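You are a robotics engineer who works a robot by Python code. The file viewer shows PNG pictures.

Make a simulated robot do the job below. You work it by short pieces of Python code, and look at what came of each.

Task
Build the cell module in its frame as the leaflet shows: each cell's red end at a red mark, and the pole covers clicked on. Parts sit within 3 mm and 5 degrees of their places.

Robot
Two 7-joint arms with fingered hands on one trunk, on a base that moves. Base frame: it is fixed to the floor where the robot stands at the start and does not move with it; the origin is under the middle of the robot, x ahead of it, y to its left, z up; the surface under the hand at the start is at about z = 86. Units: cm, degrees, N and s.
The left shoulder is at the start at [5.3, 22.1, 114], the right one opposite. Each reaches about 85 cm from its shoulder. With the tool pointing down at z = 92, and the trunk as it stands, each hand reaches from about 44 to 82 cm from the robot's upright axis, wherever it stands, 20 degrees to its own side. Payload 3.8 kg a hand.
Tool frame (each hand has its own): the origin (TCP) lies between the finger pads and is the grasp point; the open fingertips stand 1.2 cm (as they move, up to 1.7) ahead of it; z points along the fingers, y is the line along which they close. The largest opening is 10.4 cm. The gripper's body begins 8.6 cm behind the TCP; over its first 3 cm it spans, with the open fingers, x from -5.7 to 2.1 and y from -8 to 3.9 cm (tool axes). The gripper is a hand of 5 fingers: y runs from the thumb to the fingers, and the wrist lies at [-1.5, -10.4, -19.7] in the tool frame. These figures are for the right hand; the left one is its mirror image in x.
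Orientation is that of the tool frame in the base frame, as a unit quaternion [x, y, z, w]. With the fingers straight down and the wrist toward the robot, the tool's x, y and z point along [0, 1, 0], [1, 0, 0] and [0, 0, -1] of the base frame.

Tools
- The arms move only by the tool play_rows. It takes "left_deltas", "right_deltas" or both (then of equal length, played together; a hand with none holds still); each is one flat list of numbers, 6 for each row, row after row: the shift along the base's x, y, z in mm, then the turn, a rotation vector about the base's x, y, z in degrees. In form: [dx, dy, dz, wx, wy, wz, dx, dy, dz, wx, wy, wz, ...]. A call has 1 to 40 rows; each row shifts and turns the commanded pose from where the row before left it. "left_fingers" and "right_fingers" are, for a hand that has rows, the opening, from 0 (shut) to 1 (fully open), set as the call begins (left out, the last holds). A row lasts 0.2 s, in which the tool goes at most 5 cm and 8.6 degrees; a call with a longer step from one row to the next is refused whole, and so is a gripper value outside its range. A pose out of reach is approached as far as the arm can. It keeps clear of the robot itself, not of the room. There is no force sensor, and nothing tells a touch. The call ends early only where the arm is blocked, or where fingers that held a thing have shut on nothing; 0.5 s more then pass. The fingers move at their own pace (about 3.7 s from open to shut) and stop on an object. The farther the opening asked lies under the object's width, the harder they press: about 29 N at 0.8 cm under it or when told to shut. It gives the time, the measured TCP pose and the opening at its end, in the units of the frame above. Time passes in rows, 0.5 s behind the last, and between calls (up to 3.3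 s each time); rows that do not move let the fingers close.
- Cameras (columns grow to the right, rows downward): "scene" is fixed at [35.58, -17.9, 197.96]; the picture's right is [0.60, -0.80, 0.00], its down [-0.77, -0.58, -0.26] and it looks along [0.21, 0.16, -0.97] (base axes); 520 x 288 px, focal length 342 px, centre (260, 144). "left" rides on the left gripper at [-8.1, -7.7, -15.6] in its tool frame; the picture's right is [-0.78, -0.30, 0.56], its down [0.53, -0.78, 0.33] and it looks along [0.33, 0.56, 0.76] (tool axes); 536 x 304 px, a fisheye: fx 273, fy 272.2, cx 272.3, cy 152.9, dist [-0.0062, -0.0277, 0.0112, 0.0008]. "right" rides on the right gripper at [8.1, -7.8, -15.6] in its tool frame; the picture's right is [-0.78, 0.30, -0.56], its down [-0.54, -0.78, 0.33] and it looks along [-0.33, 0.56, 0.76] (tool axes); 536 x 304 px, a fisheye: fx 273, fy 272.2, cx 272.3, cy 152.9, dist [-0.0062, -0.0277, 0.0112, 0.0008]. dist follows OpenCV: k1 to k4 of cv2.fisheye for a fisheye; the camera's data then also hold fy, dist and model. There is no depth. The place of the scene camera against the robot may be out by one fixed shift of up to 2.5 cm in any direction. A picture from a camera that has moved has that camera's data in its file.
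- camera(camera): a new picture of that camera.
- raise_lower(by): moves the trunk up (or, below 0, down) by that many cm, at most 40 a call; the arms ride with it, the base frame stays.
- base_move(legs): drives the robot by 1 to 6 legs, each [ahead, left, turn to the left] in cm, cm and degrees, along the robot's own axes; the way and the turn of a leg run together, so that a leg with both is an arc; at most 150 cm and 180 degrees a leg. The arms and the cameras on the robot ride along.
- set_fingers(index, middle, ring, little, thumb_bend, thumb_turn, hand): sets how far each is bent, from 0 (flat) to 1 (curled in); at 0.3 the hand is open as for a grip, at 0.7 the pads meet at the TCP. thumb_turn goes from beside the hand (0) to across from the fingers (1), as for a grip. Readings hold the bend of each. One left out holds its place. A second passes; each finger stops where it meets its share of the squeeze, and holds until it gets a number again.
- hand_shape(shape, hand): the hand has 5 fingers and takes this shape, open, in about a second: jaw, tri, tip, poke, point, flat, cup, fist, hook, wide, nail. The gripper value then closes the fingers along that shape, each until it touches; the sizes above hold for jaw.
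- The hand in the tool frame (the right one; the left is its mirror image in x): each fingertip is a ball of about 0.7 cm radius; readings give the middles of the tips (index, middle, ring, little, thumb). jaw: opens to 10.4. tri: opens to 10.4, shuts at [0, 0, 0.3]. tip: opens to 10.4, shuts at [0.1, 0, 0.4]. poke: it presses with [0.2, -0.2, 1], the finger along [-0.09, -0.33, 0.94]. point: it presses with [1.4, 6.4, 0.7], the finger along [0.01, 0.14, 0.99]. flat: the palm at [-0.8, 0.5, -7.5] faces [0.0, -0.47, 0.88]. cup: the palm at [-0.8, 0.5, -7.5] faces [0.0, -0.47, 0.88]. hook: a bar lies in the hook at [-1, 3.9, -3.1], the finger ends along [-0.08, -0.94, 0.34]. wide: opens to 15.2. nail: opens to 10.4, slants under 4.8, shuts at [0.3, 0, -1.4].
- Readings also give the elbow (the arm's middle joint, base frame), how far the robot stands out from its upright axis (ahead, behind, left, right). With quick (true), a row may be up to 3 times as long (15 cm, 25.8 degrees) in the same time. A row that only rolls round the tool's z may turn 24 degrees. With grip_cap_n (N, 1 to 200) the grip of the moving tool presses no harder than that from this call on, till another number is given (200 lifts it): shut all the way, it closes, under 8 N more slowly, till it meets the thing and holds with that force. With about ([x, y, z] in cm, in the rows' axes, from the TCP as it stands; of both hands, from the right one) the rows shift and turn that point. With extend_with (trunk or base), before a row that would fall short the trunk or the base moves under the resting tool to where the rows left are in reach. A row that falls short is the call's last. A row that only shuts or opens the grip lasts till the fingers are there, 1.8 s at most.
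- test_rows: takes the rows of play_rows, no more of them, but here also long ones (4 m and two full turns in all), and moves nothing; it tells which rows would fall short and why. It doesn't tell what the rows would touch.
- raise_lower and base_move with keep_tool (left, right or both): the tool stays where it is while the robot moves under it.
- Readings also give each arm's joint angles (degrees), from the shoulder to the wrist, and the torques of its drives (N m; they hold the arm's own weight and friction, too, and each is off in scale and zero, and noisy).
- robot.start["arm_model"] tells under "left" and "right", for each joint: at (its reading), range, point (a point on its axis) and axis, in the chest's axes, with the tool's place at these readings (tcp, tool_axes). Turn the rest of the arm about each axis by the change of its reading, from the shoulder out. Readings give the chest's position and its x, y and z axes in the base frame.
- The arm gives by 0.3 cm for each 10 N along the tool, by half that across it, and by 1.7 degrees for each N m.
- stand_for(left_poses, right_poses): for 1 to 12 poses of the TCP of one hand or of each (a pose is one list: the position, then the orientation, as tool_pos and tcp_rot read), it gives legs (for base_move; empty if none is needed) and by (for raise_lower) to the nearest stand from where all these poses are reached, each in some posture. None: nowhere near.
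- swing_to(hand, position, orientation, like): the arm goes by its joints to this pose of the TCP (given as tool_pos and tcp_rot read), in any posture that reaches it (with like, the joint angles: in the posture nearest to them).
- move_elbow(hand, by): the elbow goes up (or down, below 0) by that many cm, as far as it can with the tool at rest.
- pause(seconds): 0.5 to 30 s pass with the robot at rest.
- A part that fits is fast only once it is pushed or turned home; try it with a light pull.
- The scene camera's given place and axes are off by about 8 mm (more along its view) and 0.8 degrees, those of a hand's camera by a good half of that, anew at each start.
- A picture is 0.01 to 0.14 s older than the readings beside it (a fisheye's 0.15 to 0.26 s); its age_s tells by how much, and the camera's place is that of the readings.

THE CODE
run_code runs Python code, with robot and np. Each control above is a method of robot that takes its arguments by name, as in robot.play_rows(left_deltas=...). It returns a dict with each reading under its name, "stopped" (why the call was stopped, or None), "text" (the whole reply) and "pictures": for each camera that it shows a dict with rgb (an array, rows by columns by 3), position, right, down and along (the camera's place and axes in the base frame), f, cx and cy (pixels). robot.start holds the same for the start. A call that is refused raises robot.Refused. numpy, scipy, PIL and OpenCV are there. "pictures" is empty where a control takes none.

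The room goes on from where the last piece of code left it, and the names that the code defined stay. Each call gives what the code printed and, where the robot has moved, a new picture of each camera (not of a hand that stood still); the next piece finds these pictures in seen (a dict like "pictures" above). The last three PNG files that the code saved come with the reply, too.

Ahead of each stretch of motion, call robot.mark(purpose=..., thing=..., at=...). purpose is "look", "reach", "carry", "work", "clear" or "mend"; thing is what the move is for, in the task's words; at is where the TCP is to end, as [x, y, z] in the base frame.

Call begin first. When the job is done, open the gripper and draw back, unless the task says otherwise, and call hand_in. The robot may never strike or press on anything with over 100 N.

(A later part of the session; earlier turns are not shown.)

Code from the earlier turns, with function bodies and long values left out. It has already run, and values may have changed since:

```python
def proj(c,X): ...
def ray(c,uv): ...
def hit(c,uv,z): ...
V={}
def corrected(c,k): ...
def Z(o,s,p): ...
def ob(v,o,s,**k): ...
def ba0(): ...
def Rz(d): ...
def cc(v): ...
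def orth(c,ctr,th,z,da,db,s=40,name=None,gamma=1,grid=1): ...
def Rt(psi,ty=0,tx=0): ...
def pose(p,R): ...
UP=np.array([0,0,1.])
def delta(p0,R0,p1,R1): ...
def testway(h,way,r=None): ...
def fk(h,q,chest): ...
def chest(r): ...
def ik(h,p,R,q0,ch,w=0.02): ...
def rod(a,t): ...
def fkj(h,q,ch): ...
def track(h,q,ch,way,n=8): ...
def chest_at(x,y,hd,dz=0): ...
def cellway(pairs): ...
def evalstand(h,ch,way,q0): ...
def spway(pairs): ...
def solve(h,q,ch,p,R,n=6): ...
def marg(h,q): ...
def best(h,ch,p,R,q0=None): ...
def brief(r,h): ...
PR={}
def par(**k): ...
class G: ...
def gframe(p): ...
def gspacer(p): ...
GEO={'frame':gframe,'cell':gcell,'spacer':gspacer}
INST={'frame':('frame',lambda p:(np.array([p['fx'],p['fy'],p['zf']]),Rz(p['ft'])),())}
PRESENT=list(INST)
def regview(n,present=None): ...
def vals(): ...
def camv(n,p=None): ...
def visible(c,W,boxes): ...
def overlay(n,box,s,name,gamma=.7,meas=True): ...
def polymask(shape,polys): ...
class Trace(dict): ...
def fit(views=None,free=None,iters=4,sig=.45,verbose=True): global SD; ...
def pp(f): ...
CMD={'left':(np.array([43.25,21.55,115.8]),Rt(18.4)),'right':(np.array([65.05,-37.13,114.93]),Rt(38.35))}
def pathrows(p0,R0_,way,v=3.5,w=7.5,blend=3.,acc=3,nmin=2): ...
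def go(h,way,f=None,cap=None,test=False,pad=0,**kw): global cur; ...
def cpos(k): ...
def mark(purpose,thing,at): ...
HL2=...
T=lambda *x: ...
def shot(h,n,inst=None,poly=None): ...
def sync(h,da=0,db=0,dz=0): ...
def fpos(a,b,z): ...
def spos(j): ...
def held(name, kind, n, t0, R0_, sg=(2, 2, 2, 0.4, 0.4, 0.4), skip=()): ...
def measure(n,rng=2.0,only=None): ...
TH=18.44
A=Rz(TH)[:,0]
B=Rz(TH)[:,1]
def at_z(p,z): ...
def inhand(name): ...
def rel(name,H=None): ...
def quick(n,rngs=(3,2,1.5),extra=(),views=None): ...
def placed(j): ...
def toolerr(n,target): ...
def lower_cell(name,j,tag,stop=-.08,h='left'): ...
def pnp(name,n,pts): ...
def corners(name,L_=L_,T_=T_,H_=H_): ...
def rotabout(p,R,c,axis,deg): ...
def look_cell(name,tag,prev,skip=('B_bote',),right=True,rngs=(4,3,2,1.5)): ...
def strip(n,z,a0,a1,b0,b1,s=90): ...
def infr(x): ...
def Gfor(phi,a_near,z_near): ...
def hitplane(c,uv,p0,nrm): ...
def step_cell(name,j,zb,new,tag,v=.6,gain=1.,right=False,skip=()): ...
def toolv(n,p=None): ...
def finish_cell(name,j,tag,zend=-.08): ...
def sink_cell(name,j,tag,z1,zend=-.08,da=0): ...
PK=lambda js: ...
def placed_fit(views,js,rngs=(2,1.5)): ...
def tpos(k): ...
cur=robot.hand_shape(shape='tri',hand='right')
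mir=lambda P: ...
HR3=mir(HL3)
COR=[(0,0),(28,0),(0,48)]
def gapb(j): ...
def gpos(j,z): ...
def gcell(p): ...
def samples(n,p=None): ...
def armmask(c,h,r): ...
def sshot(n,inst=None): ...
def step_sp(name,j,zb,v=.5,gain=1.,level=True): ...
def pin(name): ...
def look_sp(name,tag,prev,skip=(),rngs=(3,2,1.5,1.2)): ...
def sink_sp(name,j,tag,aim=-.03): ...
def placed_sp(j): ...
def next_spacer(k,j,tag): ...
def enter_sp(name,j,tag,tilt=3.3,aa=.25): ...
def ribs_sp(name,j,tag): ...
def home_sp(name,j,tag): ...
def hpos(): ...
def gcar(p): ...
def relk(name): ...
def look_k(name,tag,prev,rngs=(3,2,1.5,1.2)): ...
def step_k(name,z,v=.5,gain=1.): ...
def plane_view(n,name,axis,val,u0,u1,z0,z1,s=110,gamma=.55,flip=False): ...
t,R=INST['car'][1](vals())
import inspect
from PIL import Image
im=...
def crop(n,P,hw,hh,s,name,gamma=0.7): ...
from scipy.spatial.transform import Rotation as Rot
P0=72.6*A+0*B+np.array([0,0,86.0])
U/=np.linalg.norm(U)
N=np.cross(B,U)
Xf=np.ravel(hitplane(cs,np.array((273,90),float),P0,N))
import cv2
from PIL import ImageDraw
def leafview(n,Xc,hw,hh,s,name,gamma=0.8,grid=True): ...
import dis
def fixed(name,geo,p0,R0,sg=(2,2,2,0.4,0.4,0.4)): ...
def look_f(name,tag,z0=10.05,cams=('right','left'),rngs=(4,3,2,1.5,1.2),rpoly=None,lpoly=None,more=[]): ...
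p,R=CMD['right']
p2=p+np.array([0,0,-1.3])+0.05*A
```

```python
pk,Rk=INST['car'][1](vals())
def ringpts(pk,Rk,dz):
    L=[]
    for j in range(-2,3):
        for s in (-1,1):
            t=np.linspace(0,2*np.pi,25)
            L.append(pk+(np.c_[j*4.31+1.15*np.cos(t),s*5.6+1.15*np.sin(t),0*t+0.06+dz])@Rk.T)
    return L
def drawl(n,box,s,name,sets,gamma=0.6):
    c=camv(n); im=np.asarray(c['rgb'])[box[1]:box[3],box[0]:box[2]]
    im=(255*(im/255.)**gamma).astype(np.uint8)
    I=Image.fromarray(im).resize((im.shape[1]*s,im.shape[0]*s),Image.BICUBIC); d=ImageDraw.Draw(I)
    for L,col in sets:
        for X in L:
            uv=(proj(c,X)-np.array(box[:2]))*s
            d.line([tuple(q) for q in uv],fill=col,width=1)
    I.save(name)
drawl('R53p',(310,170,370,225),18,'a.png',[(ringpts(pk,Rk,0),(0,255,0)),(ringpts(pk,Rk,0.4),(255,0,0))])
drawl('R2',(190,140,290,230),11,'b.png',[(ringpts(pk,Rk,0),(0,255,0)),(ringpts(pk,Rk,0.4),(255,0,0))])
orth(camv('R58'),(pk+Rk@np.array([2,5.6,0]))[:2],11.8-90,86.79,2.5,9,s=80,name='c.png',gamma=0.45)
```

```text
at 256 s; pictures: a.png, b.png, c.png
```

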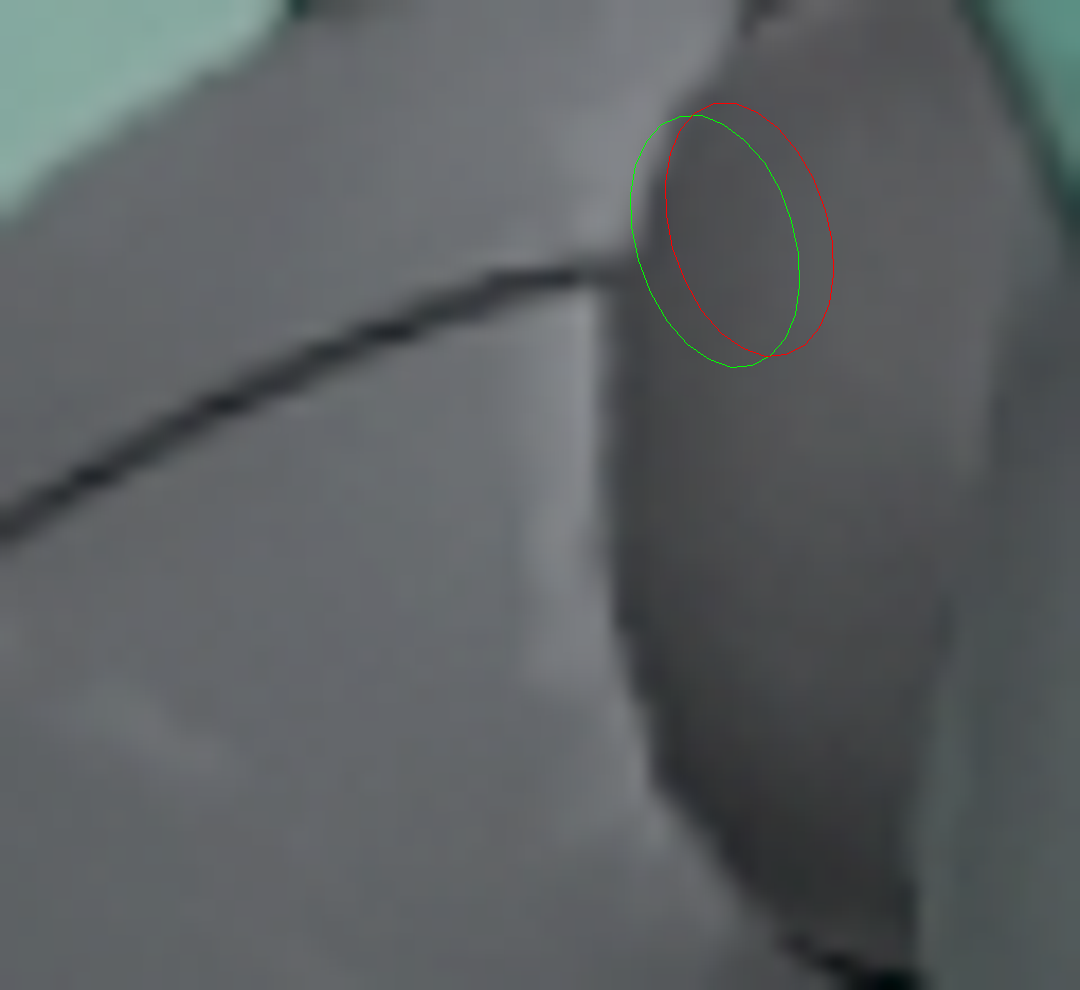

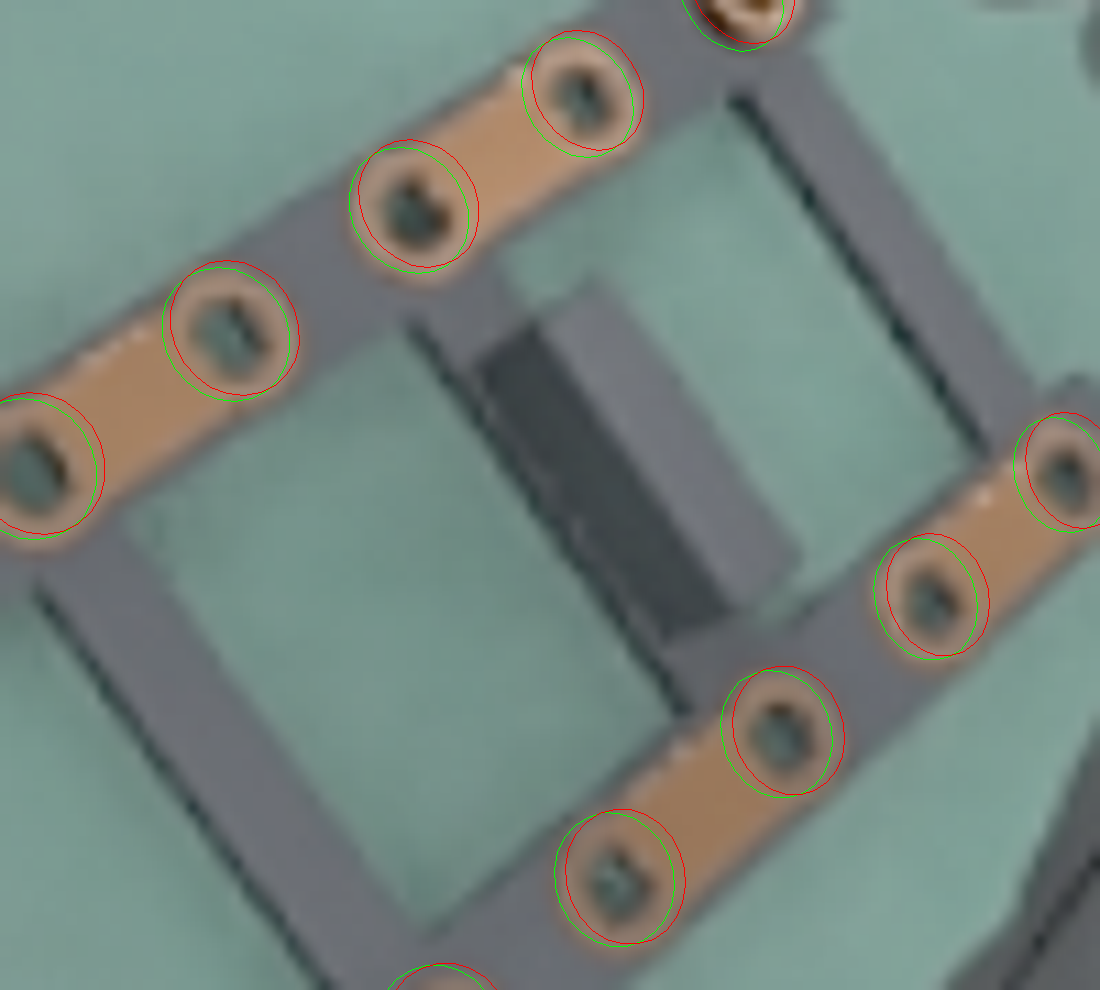

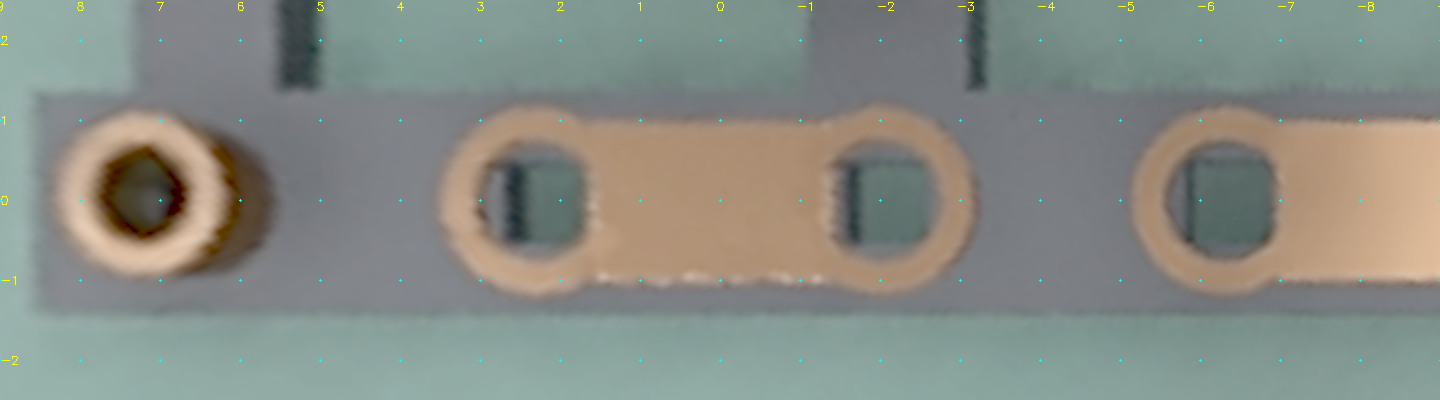

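```python
from scipy.ndimage import gaussian_filter, binary_dilation
from scipy.optimize import least_squares
def prims(gap,ph=1.12,covb=0.0,covh=2.2):
    P=[]
    def bx(a0,a1,b0,b1,z0,z1,m): P.append(('b',min(a0,a1),max(a0,a1),min(b0,b1),max(b0,b1),z0,z1,m))
    def cy(a,b,r,z0,z1,m): P.append(('c',a,b,r,z0,z1,m))
    bx(-9.17,9.17,-12.74,12.74,-0.55,0,'base')
    for s in (-1,1):
        bx(s*7.5,s*8.77,-11.5,11.5,0,4.84,'wall'); bx(-7.4,7.4,s*10.1,s*11.5,0,6.2,'end')
    H=9.08
    for j in range(5):
        b=(2-j)*4.31; s=1 if j%2==0 else -1
        bx(s*7.86,s*8.72,b-1.21,b+1.21,4.8,4.87,'mark')
        bx(-7.4,7.4,b-1.33,b+1.33,0,H-0.12,'blue'); bx(-7.4,7.4,b-1.33,b+1.33,H-0.12,H-0.02,'lid')
        bx(s*3,s*7.2,b-1.25,b+1.25,H-0.02,H,'red'); bx(-s*3,-s*7.2,b-1.25,b+1.25,H-0.02,H,'black'); cy(0,b,0.6,H-0.02,H,'vent')
    for j in range(4):
        b=(1.5-j)*4.31
        bx(-5.98,5.98,b-0.67,b+0.67,0,8.75,'sp'); bx(-1.96,1.96,b-0.37,b+0.37,8.75,10.93,'sp')
        for s in (-1,1): bx(s*6.05,s*7.5,b-0.68,b+0.68,0,4.5,'rib')
    z0=H+gap; z1=z0+0.6
    for s in (-1,1): bx(s*4.2,s*7.0,-10.55,10.55,z0,z1,'car')
    for b in (-8.54,0,8.54): bx(-4.2,4.2,b-0.92,b+0.92,z0,z1,'car')
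    bx(-3.0,3.0,-0.8,0.8,z1,z1+2.75,'car')
    for s,js in ((-1,(1,3)),(1,(0,2))):
        for j in js:
            b=(2-j)*4.31
            bx(s*5.6-1,s*5.6+1,b-0.62,b-4.31+0.62,z1,z1+0.085,'cu')
            for bb in (b,b-4.31):
                cy(s*5.6,bb,1.17,z1,z1+0.08,'cu'); cy(s*5.6,bb,0.73,z1,z1+0.082,'hole'); cy(s*5.6,bb,0.38,z1,max(H+ph,z1+0.09),'post')
    for s in (-1,1): cy(s*5.6,-s*8.62,1.35,z1+covb,z1+covb+covh,'cov')
    return P
MATS=['bg','base','wall','end','mark','blue','lid','red','black','vent','sp','rib','car','cu','hole','post','cov']
def rend(xy,aff,P):
    x0,y0,ax,ay,bx_,by,vx,vy=aff
    Mi=np.linalg.inv(np.array([[ax,bx_],[ay,by]]))
    ab=(xy-np.array([x0,y0]))@Mi.T; d=-Mi@np.array([vx,vy])
    a0=ab[...,0].astype(np.float32); b0=ab[...,1].astype(np.float32)
    zb=np.full(a0.shape,-99,np.float32); cl=np.zeros(a0.shape,int); idm=np.zeros(a0.shape,int)
    for k,q in enumerate(P):
        if q[0]=='b':
            ta=np.sort(np.array(q[1:3])/d[0]); tb=np.sort(np.array(q[3:5])/d[1])
            ha=ta[1]-a0/d[0]; hb=tb[1]-b0/d[1]
            hi=np.minimum(np.minimum(ha,hb),q[6]); lo=np.maximum(np.maximum(ta[0]-a0/d[0],tb[0]-b0/d[1]),q[5])
            m=(hi>lo)&(hi>zb); f=np.where(hi[m]>=q[6]-1e-5,0,np.where(ha[m]<hb[m],1,2))
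        else:
            ua=a0-q[1]; ub=b0-q[2]; dd=d@d; t=-(ua*d[0]+ub*d[1])/dd; disc=t*t-(ua*ua+ub*ub-q[3]**2)/dd
            sq=np.sqrt(np.maximum(disc,0)); hi=np.minimum(t+sq,q[5]); lo=np.maximum(t-sq,q[4])
            m=(disc>0)&(hi>lo)&(hi>zb); f=np.where(hi[m]>=q[5]-1e-5,0,1)
        zb[m]=hi[m]; cl[m]=MATS.index(q[-1])*3+f; idm[m]=(k+1)*3+f
    return cl,idm
def setup(n,box,ss=6):
    c=camv(n); us=box[0]+(np.arange((box[2]-box[0])*ss)+0.5)/ss; vs=box[1]+(np.arange((box[3]-box[1])*ss)+0.5)/ss
    uu,vv=np.meshgrid(us,vs)
    D=ray(c,np.c_[uu.ravel(),vv.ravel()]); o=np.array(c['position'])
    X=o+D*(((P0-o)@N)/(D@N))[:,None]
    xy=np.stack([((X-Xf)@(-B)+7.5)*80,(6.5-(X-Xf)@U)*80],-1).reshape(len(vs),len(us),2)
    im=np.asarray(c['rgb'])[box[1]:box[3],box[0]:box[2]].astype(float)
    xc=xy[ss//2::ss,ss//2::ss]
    poly=np.array([(60,720),(880,990),(900,800),(1060,400),(1070,300),(1000,230),(380,100),(150,430),(150,600)],np.int32)
    mk=np.zeros((1100,1300),np.uint8); cv2.fillPoly(mk,[poly],1); cv2.fillPoly(mk,[np.array([(295,680),(665,785),(665,865),(295,760)],np.int32)],0)
    w=mk[np.clip(xc[...,1].astype(int),0,1099),np.clip(xc[...,0].astype(int),0,1299)]>0
    w[:1]=False
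    return dict(xy=xy,im=im,w=w,ss=ss)
def resid(S_,aff,P,sig=0.55,ret=False):
    cl,idm=rend(S_['xy'],aff,P); ss=S_['ss']
    e=np.zeros(cl.shape,bool); e[1:]|=idm[1:]!=idm[:-1]; e[:-1]|=idm[1:]!=idm[:-1]; e[:,1:]|=idm[:,1:]!=idm[:,:-1]; e[:,:-1]|=idm[:,1:]!=idm[:,:-1]
    cl=np.where(e,99,cl); cols=[]
    for k in np.unique(cl):
        g=cv2.GaussianBlur((cl==k).astype(np.float32),(0,0),sig*ss*0.85)
        cols.append(cv2.resize(g,None,fx=1/ss,fy=1/ss,interpolation=cv2.INTER_AREA))
    F=np.stack(cols,-1); Fw=F[S_['w']]; Y=S_['im'][S_['w']]
    C=np.linalg.solve(Fw.T@Fw+0.02*np.eye(F.shape[-1]),Fw.T@(Y-90))+90
    if ret: return F@C
    return (Fw@C-Y).ravel()
import time
S36=setup('R36',(138,0,240,70))
aff0=np.array([610.5,640,14.8,-20.9,-31.2,-9.7,0,-27.0])
t=time.time(); r_=resid(S36,aff0,prims(0)); print(time.time()-t,np.sqrt(np.mean(r_**2)))
def gn(S_,x,fun,steps,it=3):
    for _ in range(it):
        r0=fun(x); J=np.array([(fun(x+np.eye(len(x))[i]*steps[i])-fun(x-np.eye(len(x))[i]*steps[i]))/2/steps[i] for i in range(len(x))]).T
        w=1/np.sqrt(1+(r0/15)**2)
        dx=np.linalg.lstsq(J*w[:,None],-r0*w,rcond=None)[0]; x=x+dx
        print(np.round(x,2),round(np.sqrt(np.mean(r0**2)),2))
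    return x
fun=lambda x:resid(S36,x[:8],prims(x[8],x[9],0,x[10]))
x36=gn(S36,np.r_[aff0,0.2,1.12,2.2],fun,[2,2,.3,.3,.3,.3,.3,.3,0.08,0.1,0.1],it=3)
im=resid(S36,x36[:8],prims(x36[8],x36[9],0,x36[10]),ret=True)
Image.fromarray(np.clip(np.vstack([S36['im'],im])*1.3,0,255).astype(np.uint8)).resize((102*9,140*9),Image.BICUBIC).save('a.png')
```

```text
Traceback (most recent call last):
  File "code114", line 76, in <module>
    S36=setup('R36',(138,0,240,70))
  File "code114", line 54, in setup
    D=ray(c,np.c_[uu.ravel(),vv.ravel()]); o=np.array(c['position'])
  File "code2", line 14, in ray
    u,v=uv
    ^^^
ValueError: too many values to unpack (expected 2)
at 256 s; pictures: none, as the robot has not moved
```

```python
from scipy.interpolate import RectBivariateSpline
def setup(n,box,ss=6):
    c=camv(n); us=box[0]+(np.arange((box[2]-box[0])*ss)+0.5)/ss; vs=box[1]+(np.arange((box[3]-box[1])*ss)+0.5)/ss
    gu=np.linspace(box[0],box[2],10); gv=np.linspace(box[1],box[3],10)
    X=np.array([[np.ravel(hitplane(c,np.array([u,v]),P0,N)) for u in gu] for v in gv])
    g=np.stack([((X-Xf)@(-B)+7.5)*80,(6.5-(X-Xf)@U)*80],-1)
    xy=np.stack([RectBivariateSpline(gv,gu,g[...,i])(vs,us) for i in range(2)],-1)
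    im=np.asarray(c['rgb'])[box[1]:box[3],box[0]:box[2]].astype(float)
    xc=xy[ss//2::ss,ss//2::ss]
    poly=np.array([(60,720),(880,990),(900,800),(1060,400),(1070,300),(1000,230),(380,100),(150,430),(150,600)],np.int32)
    mk=np.zeros((1100,1300),np.uint8); cv2.fillPoly(mk,[poly],1); cv2.fillPoly(mk,[np.array([(295,680),(665,785),(665,865),(295,760)],np.int32)],0)
    w=mk[np.clip(xc[...,1].astype(int),0,1099),np.clip(xc[...,0].astype(int),0,1299)]>0
    w[:1]=False
    return dict(xy=xy,im=im,w=w,ss=ss)
S36=setup('R36',(138,0,240,70))
aff0=np.array([610.5,640,14.8,-20.9,-31.2,-9.7,0,-27.0])
t=time.time(); r_=resid(S36,aff0,prims(0)); print(time.time()-t,np.sqrt(np.mean(r_**2)))
def gn(x,fun,steps,it=3):
    for _ in range(it):
        r0=fun(x); J=np.array([(fun(x+np.eye(len(x))[i]*steps[i])-fun(x-np.eye(len(x))[i]*steps[i]))/2/steps[i] for i in range(len(x))]).T
        w=1/np.sqrt(1+(r0/15)**2)
        dx=np.linalg.lstsq(J*w[:,None],-r0*w,rcond=None)[0]; x=x+dx
        print(np.round(x,2),round(np.sqrt(np.mean(r0**2)),2))
    return x
fun=lambda x:resid(S36,x[:8],prims(x[8],x[9],0,x[10]))
x36=gn(np.r_[aff0,0.2,1.12,2.2],fun,[2,2,.3,.3,.3,.3,.3,.3,0.08,0.1,0.1],it=3)
im=resid(S36,x36[:8],prims(x36[8],x36[9],0,x36[10]),ret=True)
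Image.fromarray(np.clip(np.vstack([S36['im'],im])*1.3,0,255).astype(np.uint8)).resize((102*9,140*9),Image.BICUBIC).save('a.png')
```

```text
0.32747316360473633 13.687334598802545
[611.71 641.22  14.63 -20.86 -31.2   -9.75   0.01 -26.88   0.2    1.19   2.17] 14.39
[613.05 641.99  14.58 -20.87 -31.24  -9.8   -0.11 -26.77   0.24   1.3    2.05] 12.58
[614.23 642.62  14.57 -20.87 -31.29  -9.83  -0.25 -26.69   0.29   1.36   1.92] 11.66
at 256 s; pictures: a.png
```

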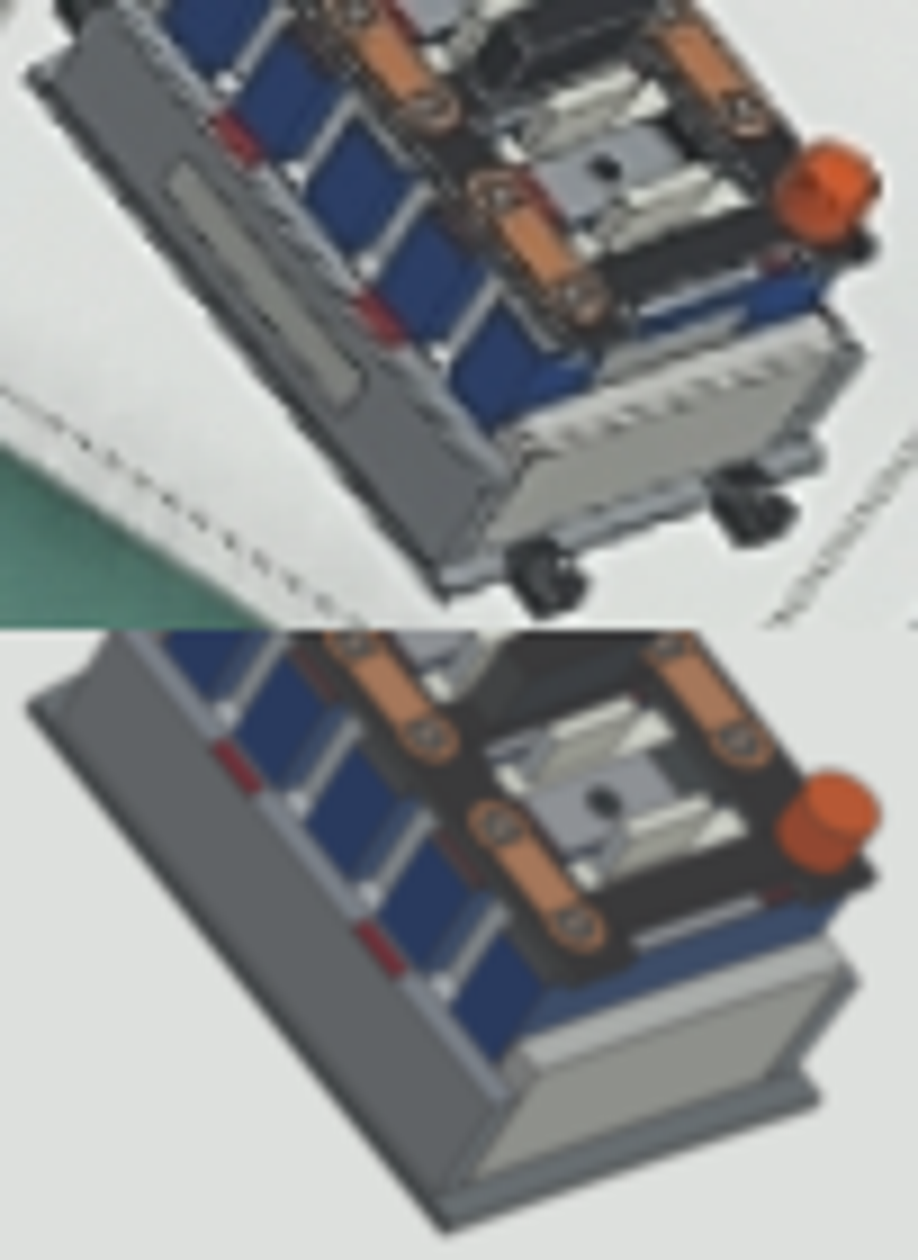

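```python
st=[2,2,.3,.3,.3,.3,.3,.3,0.08,0.1,0.1]
def gn2(x,fun,steps,it=3,over=1.8):
    for _ in range(it):
        r0=fun(x); J=np.array([(fun(x+np.eye(len(x))[i]*steps[i])-fun(x-np.eye(len(x))[i]*steps[i]))/2/steps[i] for i in range(len(x))]).T
        w=1/np.sqrt(1+(r0/15)**2)
        dx=np.linalg.lstsq(J*w[:,None],-r0*w,rcond=None)[0]; x=x+over*dx
        print(np.round(x,2),round(np.sqrt(np.mean(r0**2)),2))
    return x
def aff_of(x): # origin at z=9
    a=np.array(x[:8],float); a[0]-=9*a[6]; a[1]-=9*a[7]; return a
xs=x36.copy(); xs[0]+=9*xs[6]; xs[1]+=9*xs[7]
fun=lambda x:resid(S36,aff_of(x),prims(x[8],x[9],0,x[10]))
x36b=gn2(xs,fun,st,it=4,over=1.4)
im=resid(S36,aff_of(x36b),prims(x36b[8],x36b[9],0,x36b[10]),ret=True)
Image.fromarray(np.clip(np.vstack([S36['im'],im])*1.3,0,255).astype(np.uint8)).resize((102*9,140*9),Image.BICUBIC).save('a.png')
S00=setup('R0',(70,2,150,70))
fun0=lambda x:resid(S00,aff_of(x),prims(x[8],x[9],0,x[10]))
x00=gn2(xs+np.r_[4,np.zeros(10)],fun0,st,it=4,over=1.4)
im=resid(S00,aff_of(x00),prims(x00[8],x00[9],0,x00[10]),ret=True)
Image.fromarray(np.clip(np.vstack([S00['im'],im])*1.3,0,255).astype(np.uint8)).resize((80*9,136*9),Image.BICUBIC).save('b.png')
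```

```text
[611.9  403.65  14.6  -20.87 -31.34  -9.86  -0.42 -26.64   0.34   1.37   1.87] 11.21
[611.85 404.34  14.62 -20.88 -31.36  -9.87  -0.51 -26.61   0.36   1.3    1.87] 11.02
[611.83 404.68  14.63 -20.88 -31.37  -9.88  -0.55 -26.6    0.38   1.24   1.86] 11.01
[611.79 404.81  14.64 -20.88 -31.38  -9.88  -0.56 -26.58   0.38   1.19   1.86] 11.0
[617.21 402.6   14.67 -21.05 -31.19  -9.81  -0.24 -26.59   0.3    1.37   1.86] 9.47
[617.17 403.06  14.66 -21.06 -31.19  -9.8   -0.21 -26.56   0.31   1.41   1.85] 9.03
[617.11 403.07  14.65 -21.07 -31.19  -9.8   -0.17 -26.55   0.31   1.42   1.84] 9.01
[617.05 403.19  14.65 -21.07 -31.2   -9.79  -0.18 -26.54   0.32   1.44   1.84] 9.01
at 256 s; pictures: a.png, b.png
```

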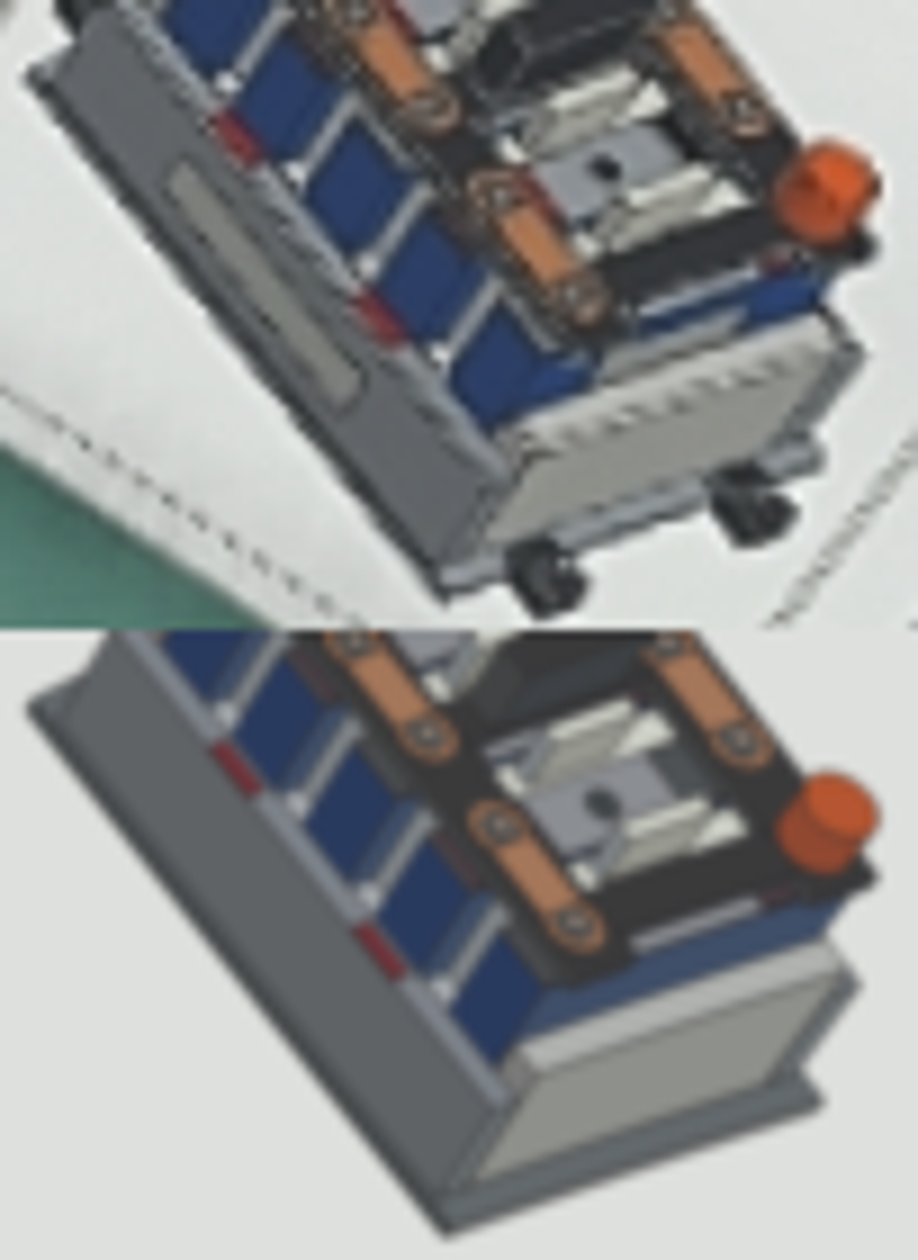

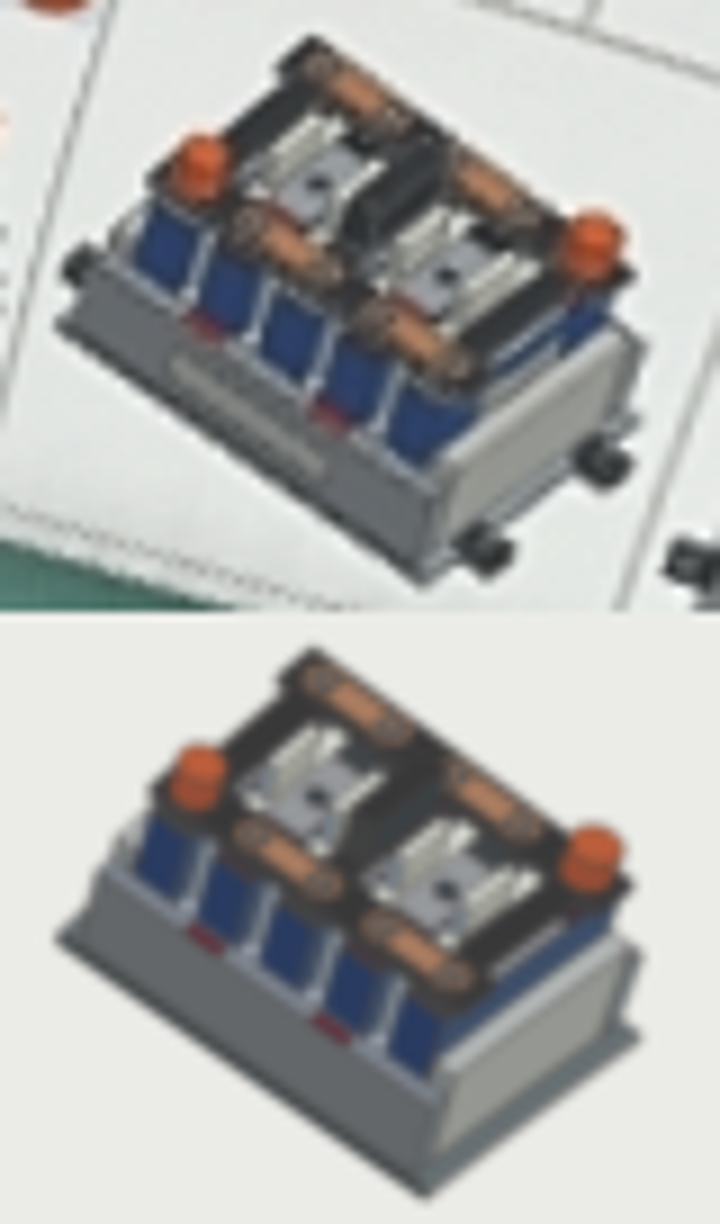

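```python
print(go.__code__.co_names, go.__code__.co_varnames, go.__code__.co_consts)
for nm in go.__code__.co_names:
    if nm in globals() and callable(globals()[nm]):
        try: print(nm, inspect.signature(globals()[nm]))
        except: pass
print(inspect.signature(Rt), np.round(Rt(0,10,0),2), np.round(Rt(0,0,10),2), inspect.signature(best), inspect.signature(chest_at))
print(cur['stands out'],cur['chest position'],cur['robot x, y, heading'],cur['left_joint angles'])
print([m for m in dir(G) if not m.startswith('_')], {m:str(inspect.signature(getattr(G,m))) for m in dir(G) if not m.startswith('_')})
dis.dis(GEO['spacer'])
```

```text
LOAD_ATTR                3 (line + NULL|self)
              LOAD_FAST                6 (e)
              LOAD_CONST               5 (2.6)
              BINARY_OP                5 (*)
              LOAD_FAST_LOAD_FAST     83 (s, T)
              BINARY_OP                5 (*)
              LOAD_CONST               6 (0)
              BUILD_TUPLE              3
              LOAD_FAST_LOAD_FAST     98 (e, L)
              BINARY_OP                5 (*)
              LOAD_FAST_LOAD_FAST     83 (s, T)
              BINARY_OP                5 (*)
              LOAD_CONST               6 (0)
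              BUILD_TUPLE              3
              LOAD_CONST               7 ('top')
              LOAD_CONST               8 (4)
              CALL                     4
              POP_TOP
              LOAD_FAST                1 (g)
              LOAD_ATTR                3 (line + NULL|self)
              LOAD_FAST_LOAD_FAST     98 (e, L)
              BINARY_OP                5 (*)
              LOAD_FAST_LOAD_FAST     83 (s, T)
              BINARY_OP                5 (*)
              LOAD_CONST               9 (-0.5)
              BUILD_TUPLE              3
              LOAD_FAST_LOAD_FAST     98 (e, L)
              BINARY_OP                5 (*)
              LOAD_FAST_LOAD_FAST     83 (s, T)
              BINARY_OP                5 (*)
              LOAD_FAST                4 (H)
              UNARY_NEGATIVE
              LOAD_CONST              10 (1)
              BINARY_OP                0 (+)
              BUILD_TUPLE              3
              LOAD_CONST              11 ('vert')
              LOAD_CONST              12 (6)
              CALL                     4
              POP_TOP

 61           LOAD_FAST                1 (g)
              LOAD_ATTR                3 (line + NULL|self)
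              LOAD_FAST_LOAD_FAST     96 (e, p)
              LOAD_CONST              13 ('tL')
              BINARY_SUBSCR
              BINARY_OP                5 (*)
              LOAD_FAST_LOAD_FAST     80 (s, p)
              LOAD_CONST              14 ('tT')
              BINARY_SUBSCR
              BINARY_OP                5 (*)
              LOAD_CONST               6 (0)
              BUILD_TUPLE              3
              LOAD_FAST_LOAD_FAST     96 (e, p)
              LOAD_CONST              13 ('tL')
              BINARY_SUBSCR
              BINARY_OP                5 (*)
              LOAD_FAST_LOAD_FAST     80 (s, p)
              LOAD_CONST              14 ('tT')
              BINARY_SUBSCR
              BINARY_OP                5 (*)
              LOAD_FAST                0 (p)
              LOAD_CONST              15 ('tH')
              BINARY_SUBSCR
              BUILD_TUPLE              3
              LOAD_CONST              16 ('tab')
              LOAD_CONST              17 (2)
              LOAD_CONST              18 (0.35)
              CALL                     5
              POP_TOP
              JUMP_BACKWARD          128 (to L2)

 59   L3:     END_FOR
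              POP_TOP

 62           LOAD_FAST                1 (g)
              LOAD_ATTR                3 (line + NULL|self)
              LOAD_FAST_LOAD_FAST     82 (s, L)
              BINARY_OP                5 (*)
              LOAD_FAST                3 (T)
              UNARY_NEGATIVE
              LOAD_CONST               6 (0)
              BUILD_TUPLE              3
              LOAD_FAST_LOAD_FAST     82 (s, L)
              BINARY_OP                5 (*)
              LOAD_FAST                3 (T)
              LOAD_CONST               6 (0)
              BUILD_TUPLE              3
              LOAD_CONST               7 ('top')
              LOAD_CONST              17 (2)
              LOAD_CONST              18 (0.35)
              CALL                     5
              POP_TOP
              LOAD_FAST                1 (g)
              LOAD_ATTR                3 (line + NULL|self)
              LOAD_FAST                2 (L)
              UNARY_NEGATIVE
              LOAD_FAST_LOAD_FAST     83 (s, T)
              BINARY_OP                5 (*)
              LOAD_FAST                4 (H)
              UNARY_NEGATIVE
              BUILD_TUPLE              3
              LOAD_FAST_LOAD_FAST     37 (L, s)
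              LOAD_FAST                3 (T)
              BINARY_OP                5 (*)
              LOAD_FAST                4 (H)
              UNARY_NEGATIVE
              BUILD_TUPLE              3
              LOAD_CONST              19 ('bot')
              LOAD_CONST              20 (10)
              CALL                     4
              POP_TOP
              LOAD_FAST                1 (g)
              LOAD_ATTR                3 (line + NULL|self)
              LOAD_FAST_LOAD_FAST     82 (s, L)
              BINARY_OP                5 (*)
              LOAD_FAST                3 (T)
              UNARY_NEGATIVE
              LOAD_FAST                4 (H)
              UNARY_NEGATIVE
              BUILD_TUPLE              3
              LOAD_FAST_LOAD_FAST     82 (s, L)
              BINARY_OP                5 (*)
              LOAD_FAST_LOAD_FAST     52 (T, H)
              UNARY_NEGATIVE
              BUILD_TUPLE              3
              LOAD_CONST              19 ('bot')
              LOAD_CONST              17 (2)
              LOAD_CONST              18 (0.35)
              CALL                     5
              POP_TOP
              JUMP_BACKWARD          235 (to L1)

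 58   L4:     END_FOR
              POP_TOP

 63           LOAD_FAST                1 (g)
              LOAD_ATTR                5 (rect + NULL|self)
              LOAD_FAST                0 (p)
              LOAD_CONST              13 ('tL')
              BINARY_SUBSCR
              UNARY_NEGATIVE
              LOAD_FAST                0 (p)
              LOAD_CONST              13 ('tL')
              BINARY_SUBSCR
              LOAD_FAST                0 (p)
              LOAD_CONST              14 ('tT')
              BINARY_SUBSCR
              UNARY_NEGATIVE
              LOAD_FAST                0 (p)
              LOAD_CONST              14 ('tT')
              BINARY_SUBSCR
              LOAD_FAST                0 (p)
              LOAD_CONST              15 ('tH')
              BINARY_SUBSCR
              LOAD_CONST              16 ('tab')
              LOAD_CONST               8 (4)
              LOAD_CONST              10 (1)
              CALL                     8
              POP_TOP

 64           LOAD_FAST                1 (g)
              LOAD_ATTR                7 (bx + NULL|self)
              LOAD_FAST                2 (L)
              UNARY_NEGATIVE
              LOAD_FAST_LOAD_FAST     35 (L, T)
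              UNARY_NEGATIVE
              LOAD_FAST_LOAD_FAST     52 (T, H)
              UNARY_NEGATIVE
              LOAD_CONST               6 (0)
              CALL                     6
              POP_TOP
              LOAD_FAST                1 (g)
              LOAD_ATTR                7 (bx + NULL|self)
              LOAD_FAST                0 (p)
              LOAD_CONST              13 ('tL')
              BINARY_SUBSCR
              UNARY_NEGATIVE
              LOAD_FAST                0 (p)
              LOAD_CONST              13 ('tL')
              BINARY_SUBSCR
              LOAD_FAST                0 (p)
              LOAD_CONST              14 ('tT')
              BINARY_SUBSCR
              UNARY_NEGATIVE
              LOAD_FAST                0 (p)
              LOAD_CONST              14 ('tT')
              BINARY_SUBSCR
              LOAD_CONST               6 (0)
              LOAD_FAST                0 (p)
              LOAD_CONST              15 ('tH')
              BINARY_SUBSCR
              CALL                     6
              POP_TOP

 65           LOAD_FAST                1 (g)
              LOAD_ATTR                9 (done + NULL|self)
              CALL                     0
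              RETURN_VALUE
at 256 s; pictures: none, as the robot has not moved
```

```python
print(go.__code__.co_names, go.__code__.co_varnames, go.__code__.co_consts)
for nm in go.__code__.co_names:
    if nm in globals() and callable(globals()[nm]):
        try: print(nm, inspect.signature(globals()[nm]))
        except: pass
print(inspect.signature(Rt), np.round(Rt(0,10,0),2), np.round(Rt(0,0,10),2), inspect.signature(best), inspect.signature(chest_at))
print(cur['stands out'],cur['chest position'],cur['robot x, y, heading'],cur['left_joint angles'])
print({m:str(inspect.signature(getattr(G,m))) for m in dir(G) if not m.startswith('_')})
g=GEO['spacer'](vals()); print(type(g), {k:(np.shape(v) if not isinstance(v,list) else (len(v),v[:2])) for k,v in vars(g).items()})
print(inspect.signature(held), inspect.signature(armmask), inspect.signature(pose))
```

```text
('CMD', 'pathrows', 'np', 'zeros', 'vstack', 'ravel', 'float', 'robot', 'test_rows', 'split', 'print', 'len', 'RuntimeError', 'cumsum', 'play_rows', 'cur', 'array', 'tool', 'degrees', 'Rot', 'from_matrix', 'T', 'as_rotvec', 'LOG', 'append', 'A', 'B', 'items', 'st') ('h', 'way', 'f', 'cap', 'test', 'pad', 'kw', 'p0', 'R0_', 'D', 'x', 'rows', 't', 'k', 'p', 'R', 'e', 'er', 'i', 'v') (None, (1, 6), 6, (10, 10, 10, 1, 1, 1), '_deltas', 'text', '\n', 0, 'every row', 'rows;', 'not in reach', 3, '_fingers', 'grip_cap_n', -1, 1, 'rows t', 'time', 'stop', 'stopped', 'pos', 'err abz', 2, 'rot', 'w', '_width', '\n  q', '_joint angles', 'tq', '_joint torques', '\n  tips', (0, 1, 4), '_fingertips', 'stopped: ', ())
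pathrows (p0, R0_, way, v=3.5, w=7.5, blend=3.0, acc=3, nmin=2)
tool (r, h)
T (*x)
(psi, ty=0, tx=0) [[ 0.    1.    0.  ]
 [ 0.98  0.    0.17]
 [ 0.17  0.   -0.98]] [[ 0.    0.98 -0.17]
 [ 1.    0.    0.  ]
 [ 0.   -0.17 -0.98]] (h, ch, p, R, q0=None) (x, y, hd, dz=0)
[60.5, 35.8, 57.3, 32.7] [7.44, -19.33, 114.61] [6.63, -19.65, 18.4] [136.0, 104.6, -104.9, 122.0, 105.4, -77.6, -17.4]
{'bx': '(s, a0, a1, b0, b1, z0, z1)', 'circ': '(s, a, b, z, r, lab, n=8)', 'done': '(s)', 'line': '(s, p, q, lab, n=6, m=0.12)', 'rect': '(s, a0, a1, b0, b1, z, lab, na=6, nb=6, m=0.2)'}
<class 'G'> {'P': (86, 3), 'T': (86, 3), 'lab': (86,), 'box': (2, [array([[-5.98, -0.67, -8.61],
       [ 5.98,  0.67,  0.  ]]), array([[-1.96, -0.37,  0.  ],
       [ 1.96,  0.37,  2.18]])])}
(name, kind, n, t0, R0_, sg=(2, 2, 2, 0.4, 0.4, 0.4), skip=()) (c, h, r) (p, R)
at 256 s; pictures: none, as the robot has not moved
```

```python
par(cvr=(1.37,0.2),cvh=(1.85,0.3))
def geo_cov(p):
    g=G(); r=p['cvr']; h=p['cvh']
    g.circ(0,0,0,r,'ctop',20); g.circ(0,0,-h,r,'cbot',20)
    for x,y in ((0.94,0.28),(0.28,0.94),(0.69,0.69),(0.84,0.5),(0.5,0.84)): g.bx(-x*r,x*r,-y*r,y*r,-h,-0.05)
    return g.done()
GEO['cov']=geo_cov
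print(PR['cvr'])
def orange(im):
    im=np.asarray(im).astype(float); r,g,b=im[...,0],im[...,1],im[...,2]
    return (r>1.45*g)&(g>1.25*b)&(r>70)&(r>2.4*b)
pA=fpos(-13.82,10.25,0); pA[2]=87.85; pB=np.array([84.6,38.3,87.85])
obs=[]
for n in V:
    c=camv(n); d=pB-np.array(c['position'])
    if d@np.array(c['along'])<0: continue
    u,v=proj(c,pB-np.array([0,0,0.9]))
    H_,W_=np.asarray(c['rgb']).shape[:2]
    if 14<u<W_-14 and 14<v<H_-14:
        m=orange(np.asarray(c['rgb'])[int(v)-14:int(v)+15,int(u)-14:int(u)+15])
        if m.sum()>15:
            yy,xx=np.nonzero(m); uv=np.array([xx.mean()+int(u)-14+.5,yy.mean()+int(v)-14+.5])
            sc=c['f']/np.linalg.norm(d)
            if n[0]!='S' or n in('S0','S63'): print(n,np.round([u,v],1),np.round(uv,1),round(m.sum()/sc**2,1),round(np.linalg.norm(d)))
fixed('cA','cov',pA,np.eye(3),sg=(0.01,0.01,0.01,0.5,0.5,0.5))
vs=['R63','L63','R69','L69','R65','L65']
for v in vs:
    if 'cA' not in V[v]['inst']: V[v]['inst']=list(V[v]['inst'])+['cA']
quick(vs[0],views=vs,rngs=(3,2,1.5),extra=['cA','cvr','cvh'])
v=vals(); pA=INST['cA'][1](v)[0]; print(pA,infr(pA),v['cvr'],v['cvh'])
overlay('R69',(125,70,170,115),20,'a.png'); overlay('L69',(362,105,407,150),20,'b.png')
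```

```text
[1.37, 1.37, 0.2]
S0 [211.2  35.5] [211.7  34.3] 8.1 133
L0 [262.  111.2] [261.4 111. ] 6.7 65
L2 [278.3  71.9] [277.8  71.4] 6.7 69
L3 [317.   34.1] [315.7  33.5] 6.8 43
L4 [306.6  18.6] [305.2  18.3] 6.6 41
L5 [316.   31.2] [314.7  30.9] 6.7 42
R50 [363.8 231.9] [361.5 233.7] 1.8 64
R51a [365.4 235.8] [362.8 237.3] 1.4 63
R53 [360.8 250.6] [363.  251.4] 6.7 62
R54 [359.  236.7] [360.4 240.5] 5.7 62
R55a [366.1 238.3] [363.1 239.9] 1.9 61
S63 [211.2  35.5] [211.7  34.3] 8.1 133
[37.47 14.29 87.82] [-13.81  10.24   1.25] 1.3735686529067952 1.8099975411012472
at 256 s; pictures: a.png, b.png
```

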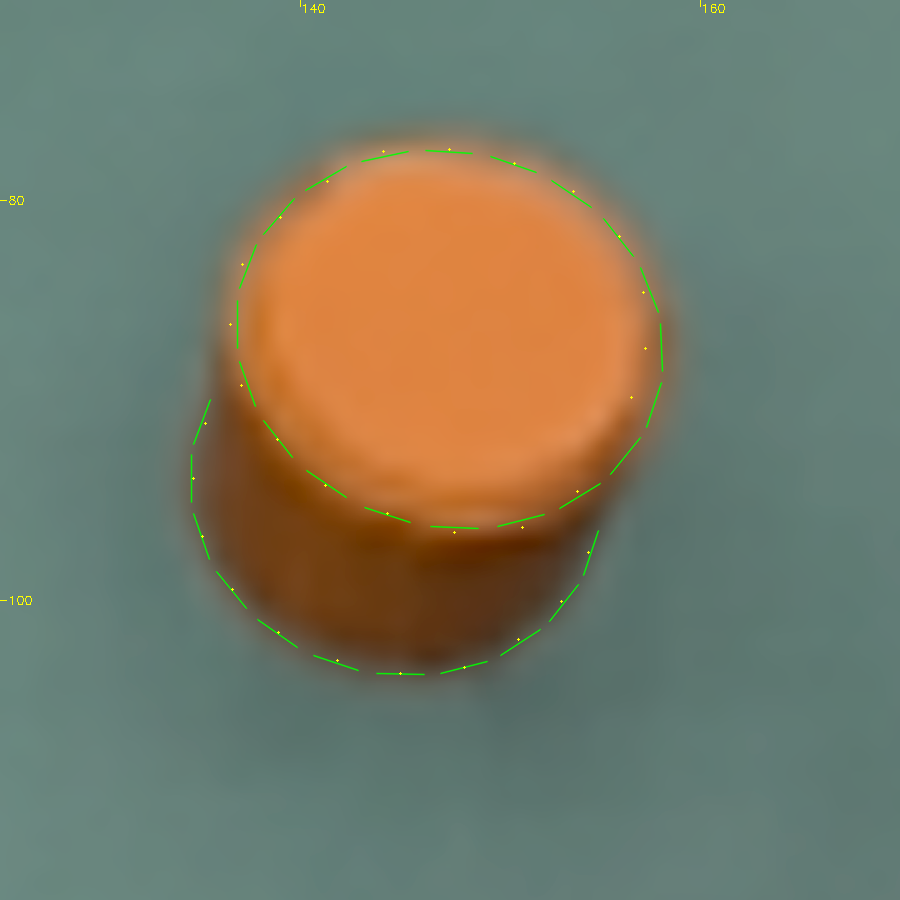

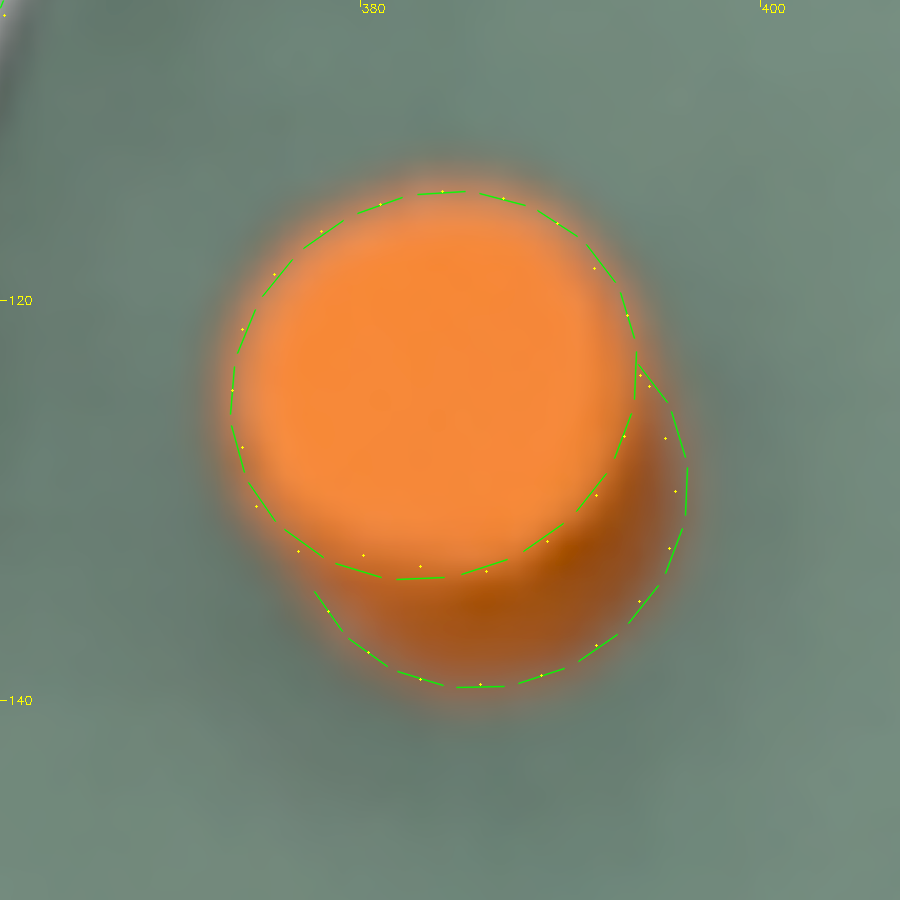

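```python
for n,uv in [('S0',(211.7,34.3)),('L0',(261.4,111.)),('L2',(277.8,71.4)),('L3',(315.7,33.5)),('L4',(305.2,18.3)),('L5',(314.7,30.9)),('R53',(363,251.4))]:
    X=hit(camv(n),np.array(uv),86.95); print(n,np.round(X,2),round(X@A,2),round(X@B,2))
pB=np.array(hit(camv('L3'),np.array((315.7,33.5)),86.95)); pB[2]=87.82
def at(p,z): q=np.array(p,float).copy(); q[2]=z; return q
sB=fpos(5.6,-8.62,0)
for y1,y2 in [(-30,-60),(-30,-30),(-15,-45),(-45,-75)]:
    r=robot.stand_for(left_poses=[pose(at(pB,87.5),Rt(TH+y1)),pose(at(pB,93),Rt(TH+y1)),pose(at(sB,97.5),Rt(TH+y2)),pose(at(sB,103),Rt(TH+y2))])
    print(y1,y2,r['text'])
r=robot.stand_for(left_poses=[pose(at(pB,87.5),Rt(TH-30))]); print(r['text'])
print(robot.start['stands out'], robot.start['left_tool_pos'])
print([ (j['range']) for j in robot.start['arm_model']['left']['joints']] if 'joints' in robot.start['arm_model']['left'] else robot.start['arm_model']['left'])
```

```text
S0 [85.1  38.47 86.95] 92.9 9.58
L0 [84.76 38.42 86.95] 92.56 9.64
L2 [84.86 38.44 86.95] 92.66 9.62
L3 [84.88 38.49 86.95] 92.7 9.67
L4 [84.81 38.5  86.95] 92.64 9.7
L5 [84.81 38.5  86.95] 92.63 9.7
R53 [85.43 38.7  86.95] 93.28 9.69
-30 -60 legs: [[22.5, 15.0, 0.0], [0.0, 0.0, -30.0]]
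by: 0.0
-30 -30 legs: [[22.5, 15.0, 0.0], [0.0, 0.0, -30.0]]
by: 0.0
-15 -45 legs: [[22.5, 15.0, 0.0], [0.0, 0.0, -15.0]]
by: 0.0
-45 -75 legs: [[22.5, 15.0, 0.0], [0.0, 0.0, -30.0]]
by: 0.0
legs: [[22.5, 7.5, 0.0], [0.0, 0.0, -30.0]]
by: 0.0
[65.1, 31.6, 52.2, 48.9] [47.81, 27.65, 115.77]
{'at': [76.68, 51.34, -21.64, 113.06, 63.78, -115.17, 34.92], 'range': [[-66.0, 170.0], [-23.0, 147.0], [-147.0, 147.0], [2.0, 144.0], [-164.0, 164.0], [-115.0, 115.0], [-172.0, 172.0]], 'point': [[3.96, 15.21, 0.02], [3.96, 22.11, 0.02], [9.29, 28.95, -1.24], [23.18, 44.23, -1.69], [27.68, 40.66, 7.57], [32.51, 29.11, 26.03], [36.43, 29.11, 22.18]], 'axis': [[0.0, -1.0, 0.0], [0.2301, 0.0, 0.9732], [-0.6079, -0.7809, 0.1437], [0.6216, -0.5806, -0.5259], [-0.2165, 0.5178, -0.8276], [-0.4008, -0.8202, -0.4083], [-0.7136, 0.0, 0.7005]], 'slides': [False, False, False, False, False, False, False], 'tcp': [45.76, 27.61, 8.07], 'tool_axes': [[-0.0002, 1.0, -0.0002], [0.9889, 0.0003, 0.1483], [0.1483, -0.0002, -0.9889]]}
at 256 s; pictures: scene
```

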